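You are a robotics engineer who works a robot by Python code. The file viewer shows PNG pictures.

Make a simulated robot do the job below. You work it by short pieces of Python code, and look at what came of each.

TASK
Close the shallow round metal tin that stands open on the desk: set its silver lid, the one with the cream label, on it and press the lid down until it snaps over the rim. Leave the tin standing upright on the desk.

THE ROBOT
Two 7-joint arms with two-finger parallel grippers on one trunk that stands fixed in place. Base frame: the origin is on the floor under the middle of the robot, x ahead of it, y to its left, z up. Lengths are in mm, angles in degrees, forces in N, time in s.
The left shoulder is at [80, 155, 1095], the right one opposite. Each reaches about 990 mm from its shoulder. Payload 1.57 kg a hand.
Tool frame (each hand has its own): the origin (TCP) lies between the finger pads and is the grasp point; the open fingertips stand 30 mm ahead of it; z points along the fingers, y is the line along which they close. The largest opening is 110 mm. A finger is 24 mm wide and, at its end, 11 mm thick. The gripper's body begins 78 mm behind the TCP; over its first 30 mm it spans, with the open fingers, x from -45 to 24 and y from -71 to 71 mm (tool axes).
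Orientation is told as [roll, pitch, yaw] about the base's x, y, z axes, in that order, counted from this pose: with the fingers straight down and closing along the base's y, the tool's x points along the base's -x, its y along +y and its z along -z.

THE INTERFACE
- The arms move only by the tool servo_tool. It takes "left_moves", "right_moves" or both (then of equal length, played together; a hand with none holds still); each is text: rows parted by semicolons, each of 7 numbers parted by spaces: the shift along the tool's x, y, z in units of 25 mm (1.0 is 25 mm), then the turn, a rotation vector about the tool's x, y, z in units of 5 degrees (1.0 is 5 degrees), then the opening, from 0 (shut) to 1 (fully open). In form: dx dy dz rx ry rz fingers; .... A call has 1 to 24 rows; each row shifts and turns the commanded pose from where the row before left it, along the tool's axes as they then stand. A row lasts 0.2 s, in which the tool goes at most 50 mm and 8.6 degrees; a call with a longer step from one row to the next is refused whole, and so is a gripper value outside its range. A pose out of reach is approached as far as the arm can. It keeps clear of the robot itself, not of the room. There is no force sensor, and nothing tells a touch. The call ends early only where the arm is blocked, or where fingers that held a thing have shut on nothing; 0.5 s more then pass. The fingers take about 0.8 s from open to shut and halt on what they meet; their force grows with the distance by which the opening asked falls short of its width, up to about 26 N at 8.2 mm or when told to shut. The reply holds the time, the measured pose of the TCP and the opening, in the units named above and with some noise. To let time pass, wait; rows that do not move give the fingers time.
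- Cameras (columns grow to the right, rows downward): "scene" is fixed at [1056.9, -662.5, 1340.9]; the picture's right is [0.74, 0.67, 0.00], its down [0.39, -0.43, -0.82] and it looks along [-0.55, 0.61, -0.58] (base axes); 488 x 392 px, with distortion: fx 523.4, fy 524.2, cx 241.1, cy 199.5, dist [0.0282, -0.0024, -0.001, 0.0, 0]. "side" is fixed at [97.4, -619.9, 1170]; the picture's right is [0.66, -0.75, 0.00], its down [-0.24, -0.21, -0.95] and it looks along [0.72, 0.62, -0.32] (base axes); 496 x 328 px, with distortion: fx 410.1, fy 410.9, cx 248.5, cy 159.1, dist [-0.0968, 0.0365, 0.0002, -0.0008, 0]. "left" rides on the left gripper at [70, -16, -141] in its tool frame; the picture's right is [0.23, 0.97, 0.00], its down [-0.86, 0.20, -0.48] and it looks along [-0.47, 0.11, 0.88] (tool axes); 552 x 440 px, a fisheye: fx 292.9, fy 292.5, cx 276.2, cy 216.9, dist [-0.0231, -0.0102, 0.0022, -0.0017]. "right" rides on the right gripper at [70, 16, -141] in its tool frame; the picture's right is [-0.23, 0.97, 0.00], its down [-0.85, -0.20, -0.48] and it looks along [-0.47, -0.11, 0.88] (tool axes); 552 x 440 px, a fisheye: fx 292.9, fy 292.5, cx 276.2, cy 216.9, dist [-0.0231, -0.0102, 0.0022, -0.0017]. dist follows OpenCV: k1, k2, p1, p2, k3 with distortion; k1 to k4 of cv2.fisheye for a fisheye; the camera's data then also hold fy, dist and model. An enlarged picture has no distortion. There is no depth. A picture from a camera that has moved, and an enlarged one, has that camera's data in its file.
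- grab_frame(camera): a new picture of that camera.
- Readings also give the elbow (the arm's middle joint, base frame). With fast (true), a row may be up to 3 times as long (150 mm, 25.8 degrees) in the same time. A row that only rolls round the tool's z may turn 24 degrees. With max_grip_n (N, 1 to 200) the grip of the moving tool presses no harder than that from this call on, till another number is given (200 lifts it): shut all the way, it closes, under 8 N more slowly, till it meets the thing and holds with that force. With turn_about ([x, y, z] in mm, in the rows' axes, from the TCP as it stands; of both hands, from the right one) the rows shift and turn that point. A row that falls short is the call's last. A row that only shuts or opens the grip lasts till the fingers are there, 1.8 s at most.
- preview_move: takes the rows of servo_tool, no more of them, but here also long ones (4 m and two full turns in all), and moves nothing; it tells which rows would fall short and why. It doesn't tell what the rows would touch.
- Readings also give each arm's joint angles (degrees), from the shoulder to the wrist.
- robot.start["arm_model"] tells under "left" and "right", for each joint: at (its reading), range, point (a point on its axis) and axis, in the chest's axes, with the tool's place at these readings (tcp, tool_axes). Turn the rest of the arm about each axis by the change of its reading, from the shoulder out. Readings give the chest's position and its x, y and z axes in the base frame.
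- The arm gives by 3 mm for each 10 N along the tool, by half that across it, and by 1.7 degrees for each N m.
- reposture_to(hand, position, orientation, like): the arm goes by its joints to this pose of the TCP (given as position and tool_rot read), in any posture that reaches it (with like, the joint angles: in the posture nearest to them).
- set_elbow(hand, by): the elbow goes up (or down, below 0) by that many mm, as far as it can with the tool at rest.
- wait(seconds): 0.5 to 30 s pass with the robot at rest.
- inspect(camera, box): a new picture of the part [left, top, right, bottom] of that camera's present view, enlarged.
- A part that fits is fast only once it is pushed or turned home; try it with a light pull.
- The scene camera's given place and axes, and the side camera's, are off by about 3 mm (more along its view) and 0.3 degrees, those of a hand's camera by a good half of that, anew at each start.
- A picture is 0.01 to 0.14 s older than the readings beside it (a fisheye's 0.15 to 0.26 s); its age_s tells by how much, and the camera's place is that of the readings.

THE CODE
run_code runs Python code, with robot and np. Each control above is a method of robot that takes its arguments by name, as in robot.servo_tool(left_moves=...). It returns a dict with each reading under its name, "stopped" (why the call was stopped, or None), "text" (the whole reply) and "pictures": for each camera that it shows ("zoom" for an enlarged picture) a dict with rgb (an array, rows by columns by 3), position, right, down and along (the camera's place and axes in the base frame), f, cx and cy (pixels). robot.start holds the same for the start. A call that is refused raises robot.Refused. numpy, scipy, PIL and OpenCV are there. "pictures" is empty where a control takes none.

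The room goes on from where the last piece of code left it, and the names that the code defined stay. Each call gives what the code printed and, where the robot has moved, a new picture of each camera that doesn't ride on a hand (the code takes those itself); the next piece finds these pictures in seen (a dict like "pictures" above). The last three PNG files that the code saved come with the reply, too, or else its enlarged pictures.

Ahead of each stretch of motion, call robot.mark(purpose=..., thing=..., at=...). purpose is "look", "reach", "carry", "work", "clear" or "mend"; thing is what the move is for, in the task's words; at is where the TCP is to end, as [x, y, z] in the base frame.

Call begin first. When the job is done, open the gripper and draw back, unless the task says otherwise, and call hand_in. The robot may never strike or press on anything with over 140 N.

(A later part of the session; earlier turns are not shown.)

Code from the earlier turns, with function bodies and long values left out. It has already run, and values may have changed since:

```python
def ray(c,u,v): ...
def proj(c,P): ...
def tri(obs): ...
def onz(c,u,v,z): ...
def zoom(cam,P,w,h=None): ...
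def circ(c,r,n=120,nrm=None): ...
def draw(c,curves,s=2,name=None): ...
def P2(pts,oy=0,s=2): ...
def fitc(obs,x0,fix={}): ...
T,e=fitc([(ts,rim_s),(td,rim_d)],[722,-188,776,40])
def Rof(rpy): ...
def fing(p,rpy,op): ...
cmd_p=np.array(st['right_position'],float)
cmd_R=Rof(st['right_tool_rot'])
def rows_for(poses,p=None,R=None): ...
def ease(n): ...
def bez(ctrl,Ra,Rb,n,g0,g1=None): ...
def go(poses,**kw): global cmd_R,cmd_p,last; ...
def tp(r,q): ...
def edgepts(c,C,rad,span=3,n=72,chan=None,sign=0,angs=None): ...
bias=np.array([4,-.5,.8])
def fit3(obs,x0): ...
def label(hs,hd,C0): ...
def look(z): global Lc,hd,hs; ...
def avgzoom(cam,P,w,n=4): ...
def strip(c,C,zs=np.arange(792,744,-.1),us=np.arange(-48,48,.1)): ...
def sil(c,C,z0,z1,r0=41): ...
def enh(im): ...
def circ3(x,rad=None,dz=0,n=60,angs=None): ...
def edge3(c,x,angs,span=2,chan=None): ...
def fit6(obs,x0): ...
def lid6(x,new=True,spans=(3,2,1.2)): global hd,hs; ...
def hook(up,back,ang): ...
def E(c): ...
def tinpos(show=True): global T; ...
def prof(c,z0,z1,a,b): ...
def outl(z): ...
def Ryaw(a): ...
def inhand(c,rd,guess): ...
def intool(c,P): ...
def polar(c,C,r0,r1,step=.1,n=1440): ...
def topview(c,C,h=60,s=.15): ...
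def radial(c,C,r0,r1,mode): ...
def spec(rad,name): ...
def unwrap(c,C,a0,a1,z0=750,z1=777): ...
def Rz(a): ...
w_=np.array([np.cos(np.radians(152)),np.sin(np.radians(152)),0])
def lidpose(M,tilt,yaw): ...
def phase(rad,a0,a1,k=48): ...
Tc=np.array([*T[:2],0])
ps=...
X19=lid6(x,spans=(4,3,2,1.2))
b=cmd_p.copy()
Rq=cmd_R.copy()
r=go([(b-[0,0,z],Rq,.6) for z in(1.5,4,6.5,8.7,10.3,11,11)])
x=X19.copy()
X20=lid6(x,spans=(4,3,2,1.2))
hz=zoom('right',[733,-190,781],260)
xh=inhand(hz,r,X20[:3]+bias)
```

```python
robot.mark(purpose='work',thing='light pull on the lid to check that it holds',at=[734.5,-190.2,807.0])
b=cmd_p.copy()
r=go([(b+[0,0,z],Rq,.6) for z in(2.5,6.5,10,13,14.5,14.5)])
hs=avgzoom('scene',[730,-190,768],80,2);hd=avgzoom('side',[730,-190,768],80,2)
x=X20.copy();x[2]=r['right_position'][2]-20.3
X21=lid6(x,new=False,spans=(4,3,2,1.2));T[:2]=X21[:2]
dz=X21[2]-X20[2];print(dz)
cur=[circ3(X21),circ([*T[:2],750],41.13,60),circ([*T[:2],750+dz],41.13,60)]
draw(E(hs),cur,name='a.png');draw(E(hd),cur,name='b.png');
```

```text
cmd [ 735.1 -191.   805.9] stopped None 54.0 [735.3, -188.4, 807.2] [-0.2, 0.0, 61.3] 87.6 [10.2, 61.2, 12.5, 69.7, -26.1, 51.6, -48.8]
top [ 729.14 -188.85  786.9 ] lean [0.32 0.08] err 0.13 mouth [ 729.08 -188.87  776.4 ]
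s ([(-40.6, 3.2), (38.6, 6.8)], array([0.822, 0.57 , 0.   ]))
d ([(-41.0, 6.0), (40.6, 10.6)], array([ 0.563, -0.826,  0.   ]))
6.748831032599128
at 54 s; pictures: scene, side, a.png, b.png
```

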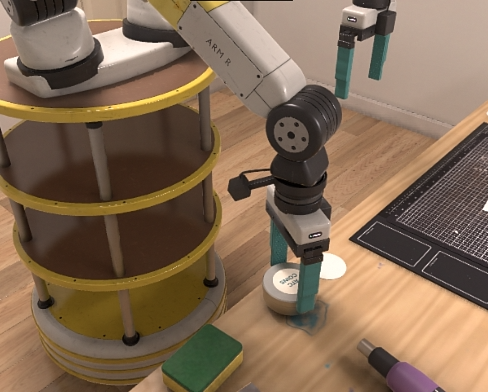

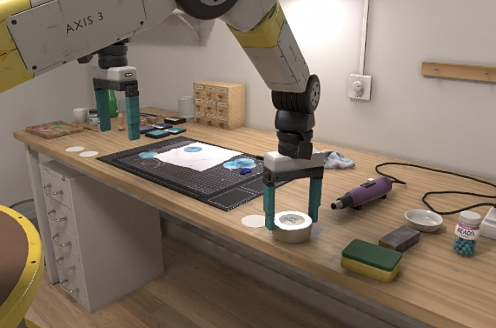

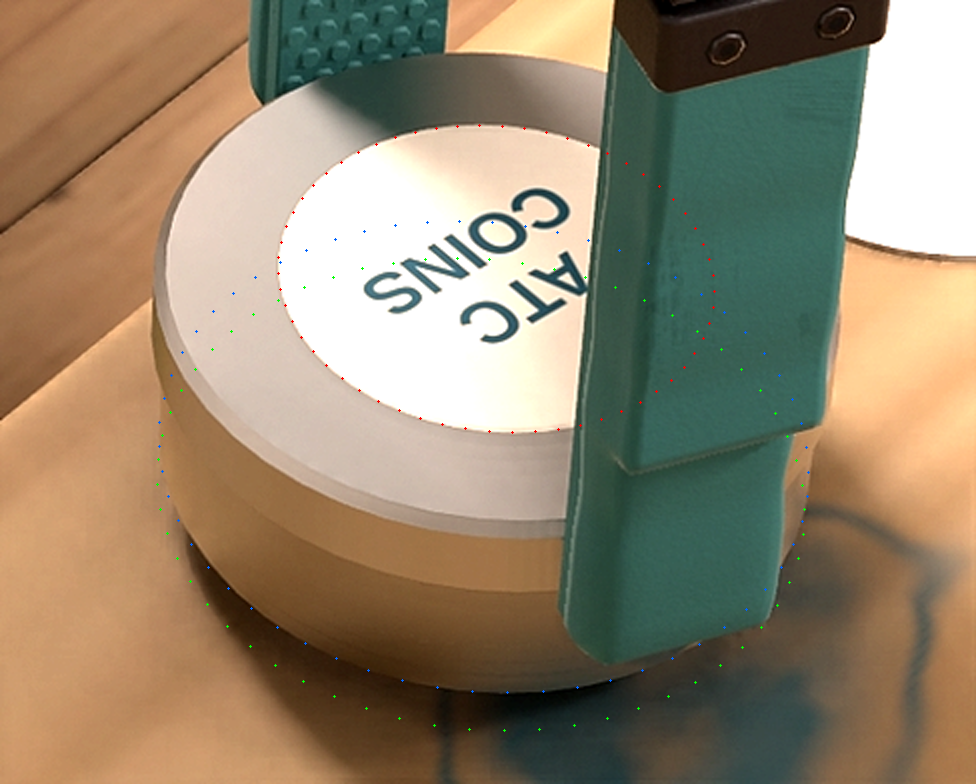

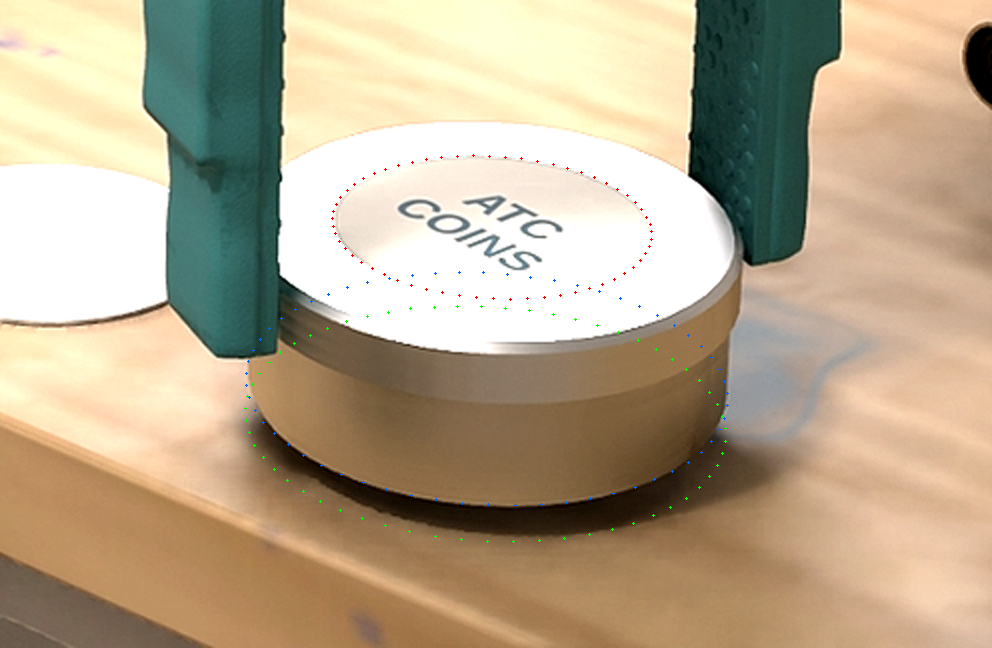

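```python
robot.mark(purpose='carry',thing='closed tin, back down on the desk',at=[734.8,-189.5,800.8])
b=cmd_p.copy()
r=go([(b-[0,0,z],Rq,.6) for z in(2,5,7.2,8)])
b=cmd_p.copy();e=b+[-45,-25,150]
robot.mark(purpose='clear',thing='closed tin',at=list((e+[0,1,1.5]).round(1)))
r=go([(b,Rq,1.)]+bez([b,b+[0,0,60],b+[0,0,110],e],Rq,Rq,9,1.))
hs=avgzoom('scene',[730,-190,766],80,2);hd=avgzoom('side',[730,-190,766],80,2)
X22=lid6(X20,new=False,spans=(4,3,2,1.2));T[:2]=X22[:2];outl(X22[2])
draw(hs,[],name='a.png');draw(hd,[],name='b.png');
```

```text
cmd [ 735.1 -191.   797.9] stopped None 55.0 [733.5, -189.0, 799.4] [-0.2, 0.0, 61.3] 87.6 [10.2, 61.8, 12.3, 69.7, -26.3, 51.1, -48.8]
cmd [ 690.1 -216.   947.9] stopped None 57.5 [687.9, -214.4, 949.2] [-0.2, -0.1, 61.3] 109.5 [14.3, 43.0, 16.7, 81.1, -24.3, 58.8, -50.4]
top [ 729.21 -188.95  780.38] lean [ 0.36 -0.02] err 0.08 mouth [ 729.14 -188.94  769.88]
s ([(-41.5, 2.8), (41.2, 4.6)], array([0.822, 0.569, 0.   ]))
d ([(-40.9, 8.1), (40.9, 13.6)], array([ 0.564, -0.826,  0.   ]))
tin [(-41.5, 4.7)] [(38.2, 5.8), (41.2, 9.4)] [(-41.8, 1.6), (-41.0, 7.8)] [(40.2, 1.8), (40.8, 12.1)]
lid [(-44.9, 1.5), (-43.3, 3.3), (-42.8, 15.0), (-42.3, 3.2), (-41.2, 14.3)] [(41.1, 4.6), (42.2, 2.3), (42.7, 12.1), (43.2, 1.8)] [(-42.3, 7.4), (-41.5, 3.5), (-40.5, 15.2)] [(40.5, 16.3), (41.6, 3.4), (42.3, 13.0), (42.9, 1.7)]
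at 58 s; pictures: scene, side, a.png, b.png
```

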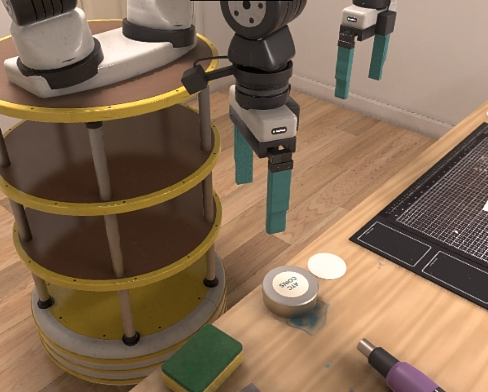

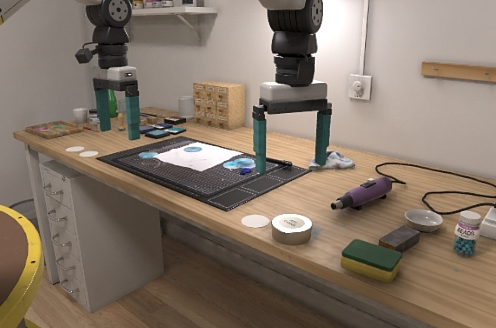

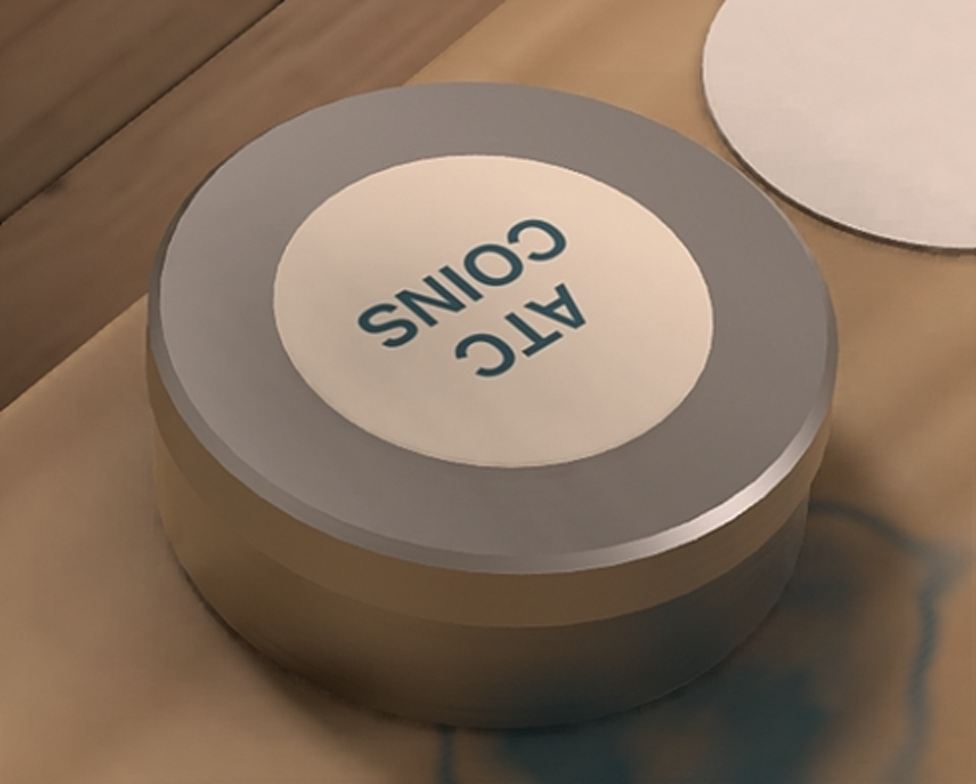

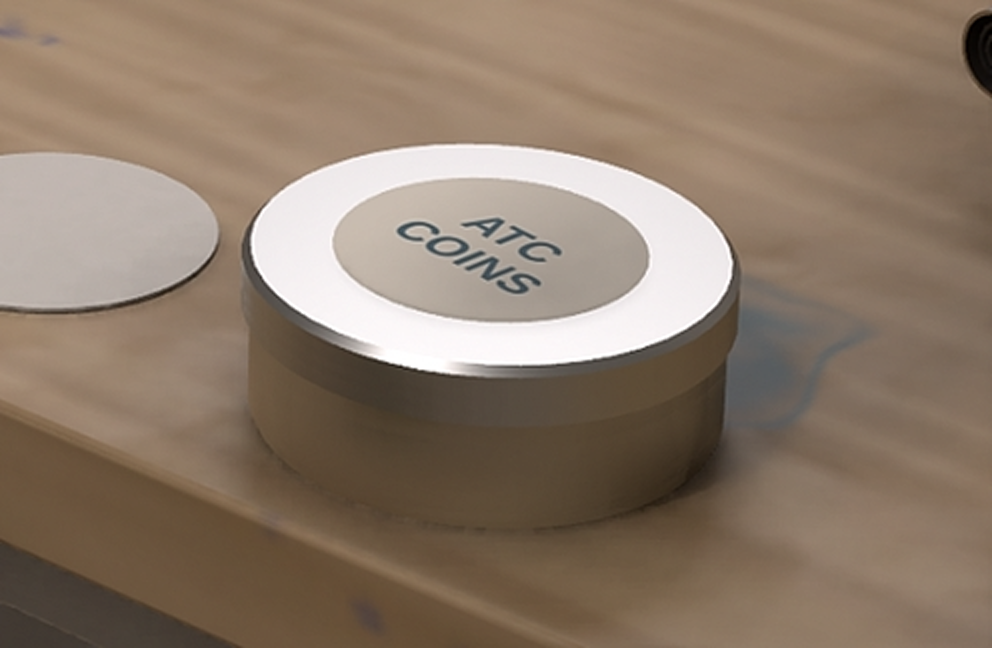

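Request:
hand_in()

```text
Handed in.
```

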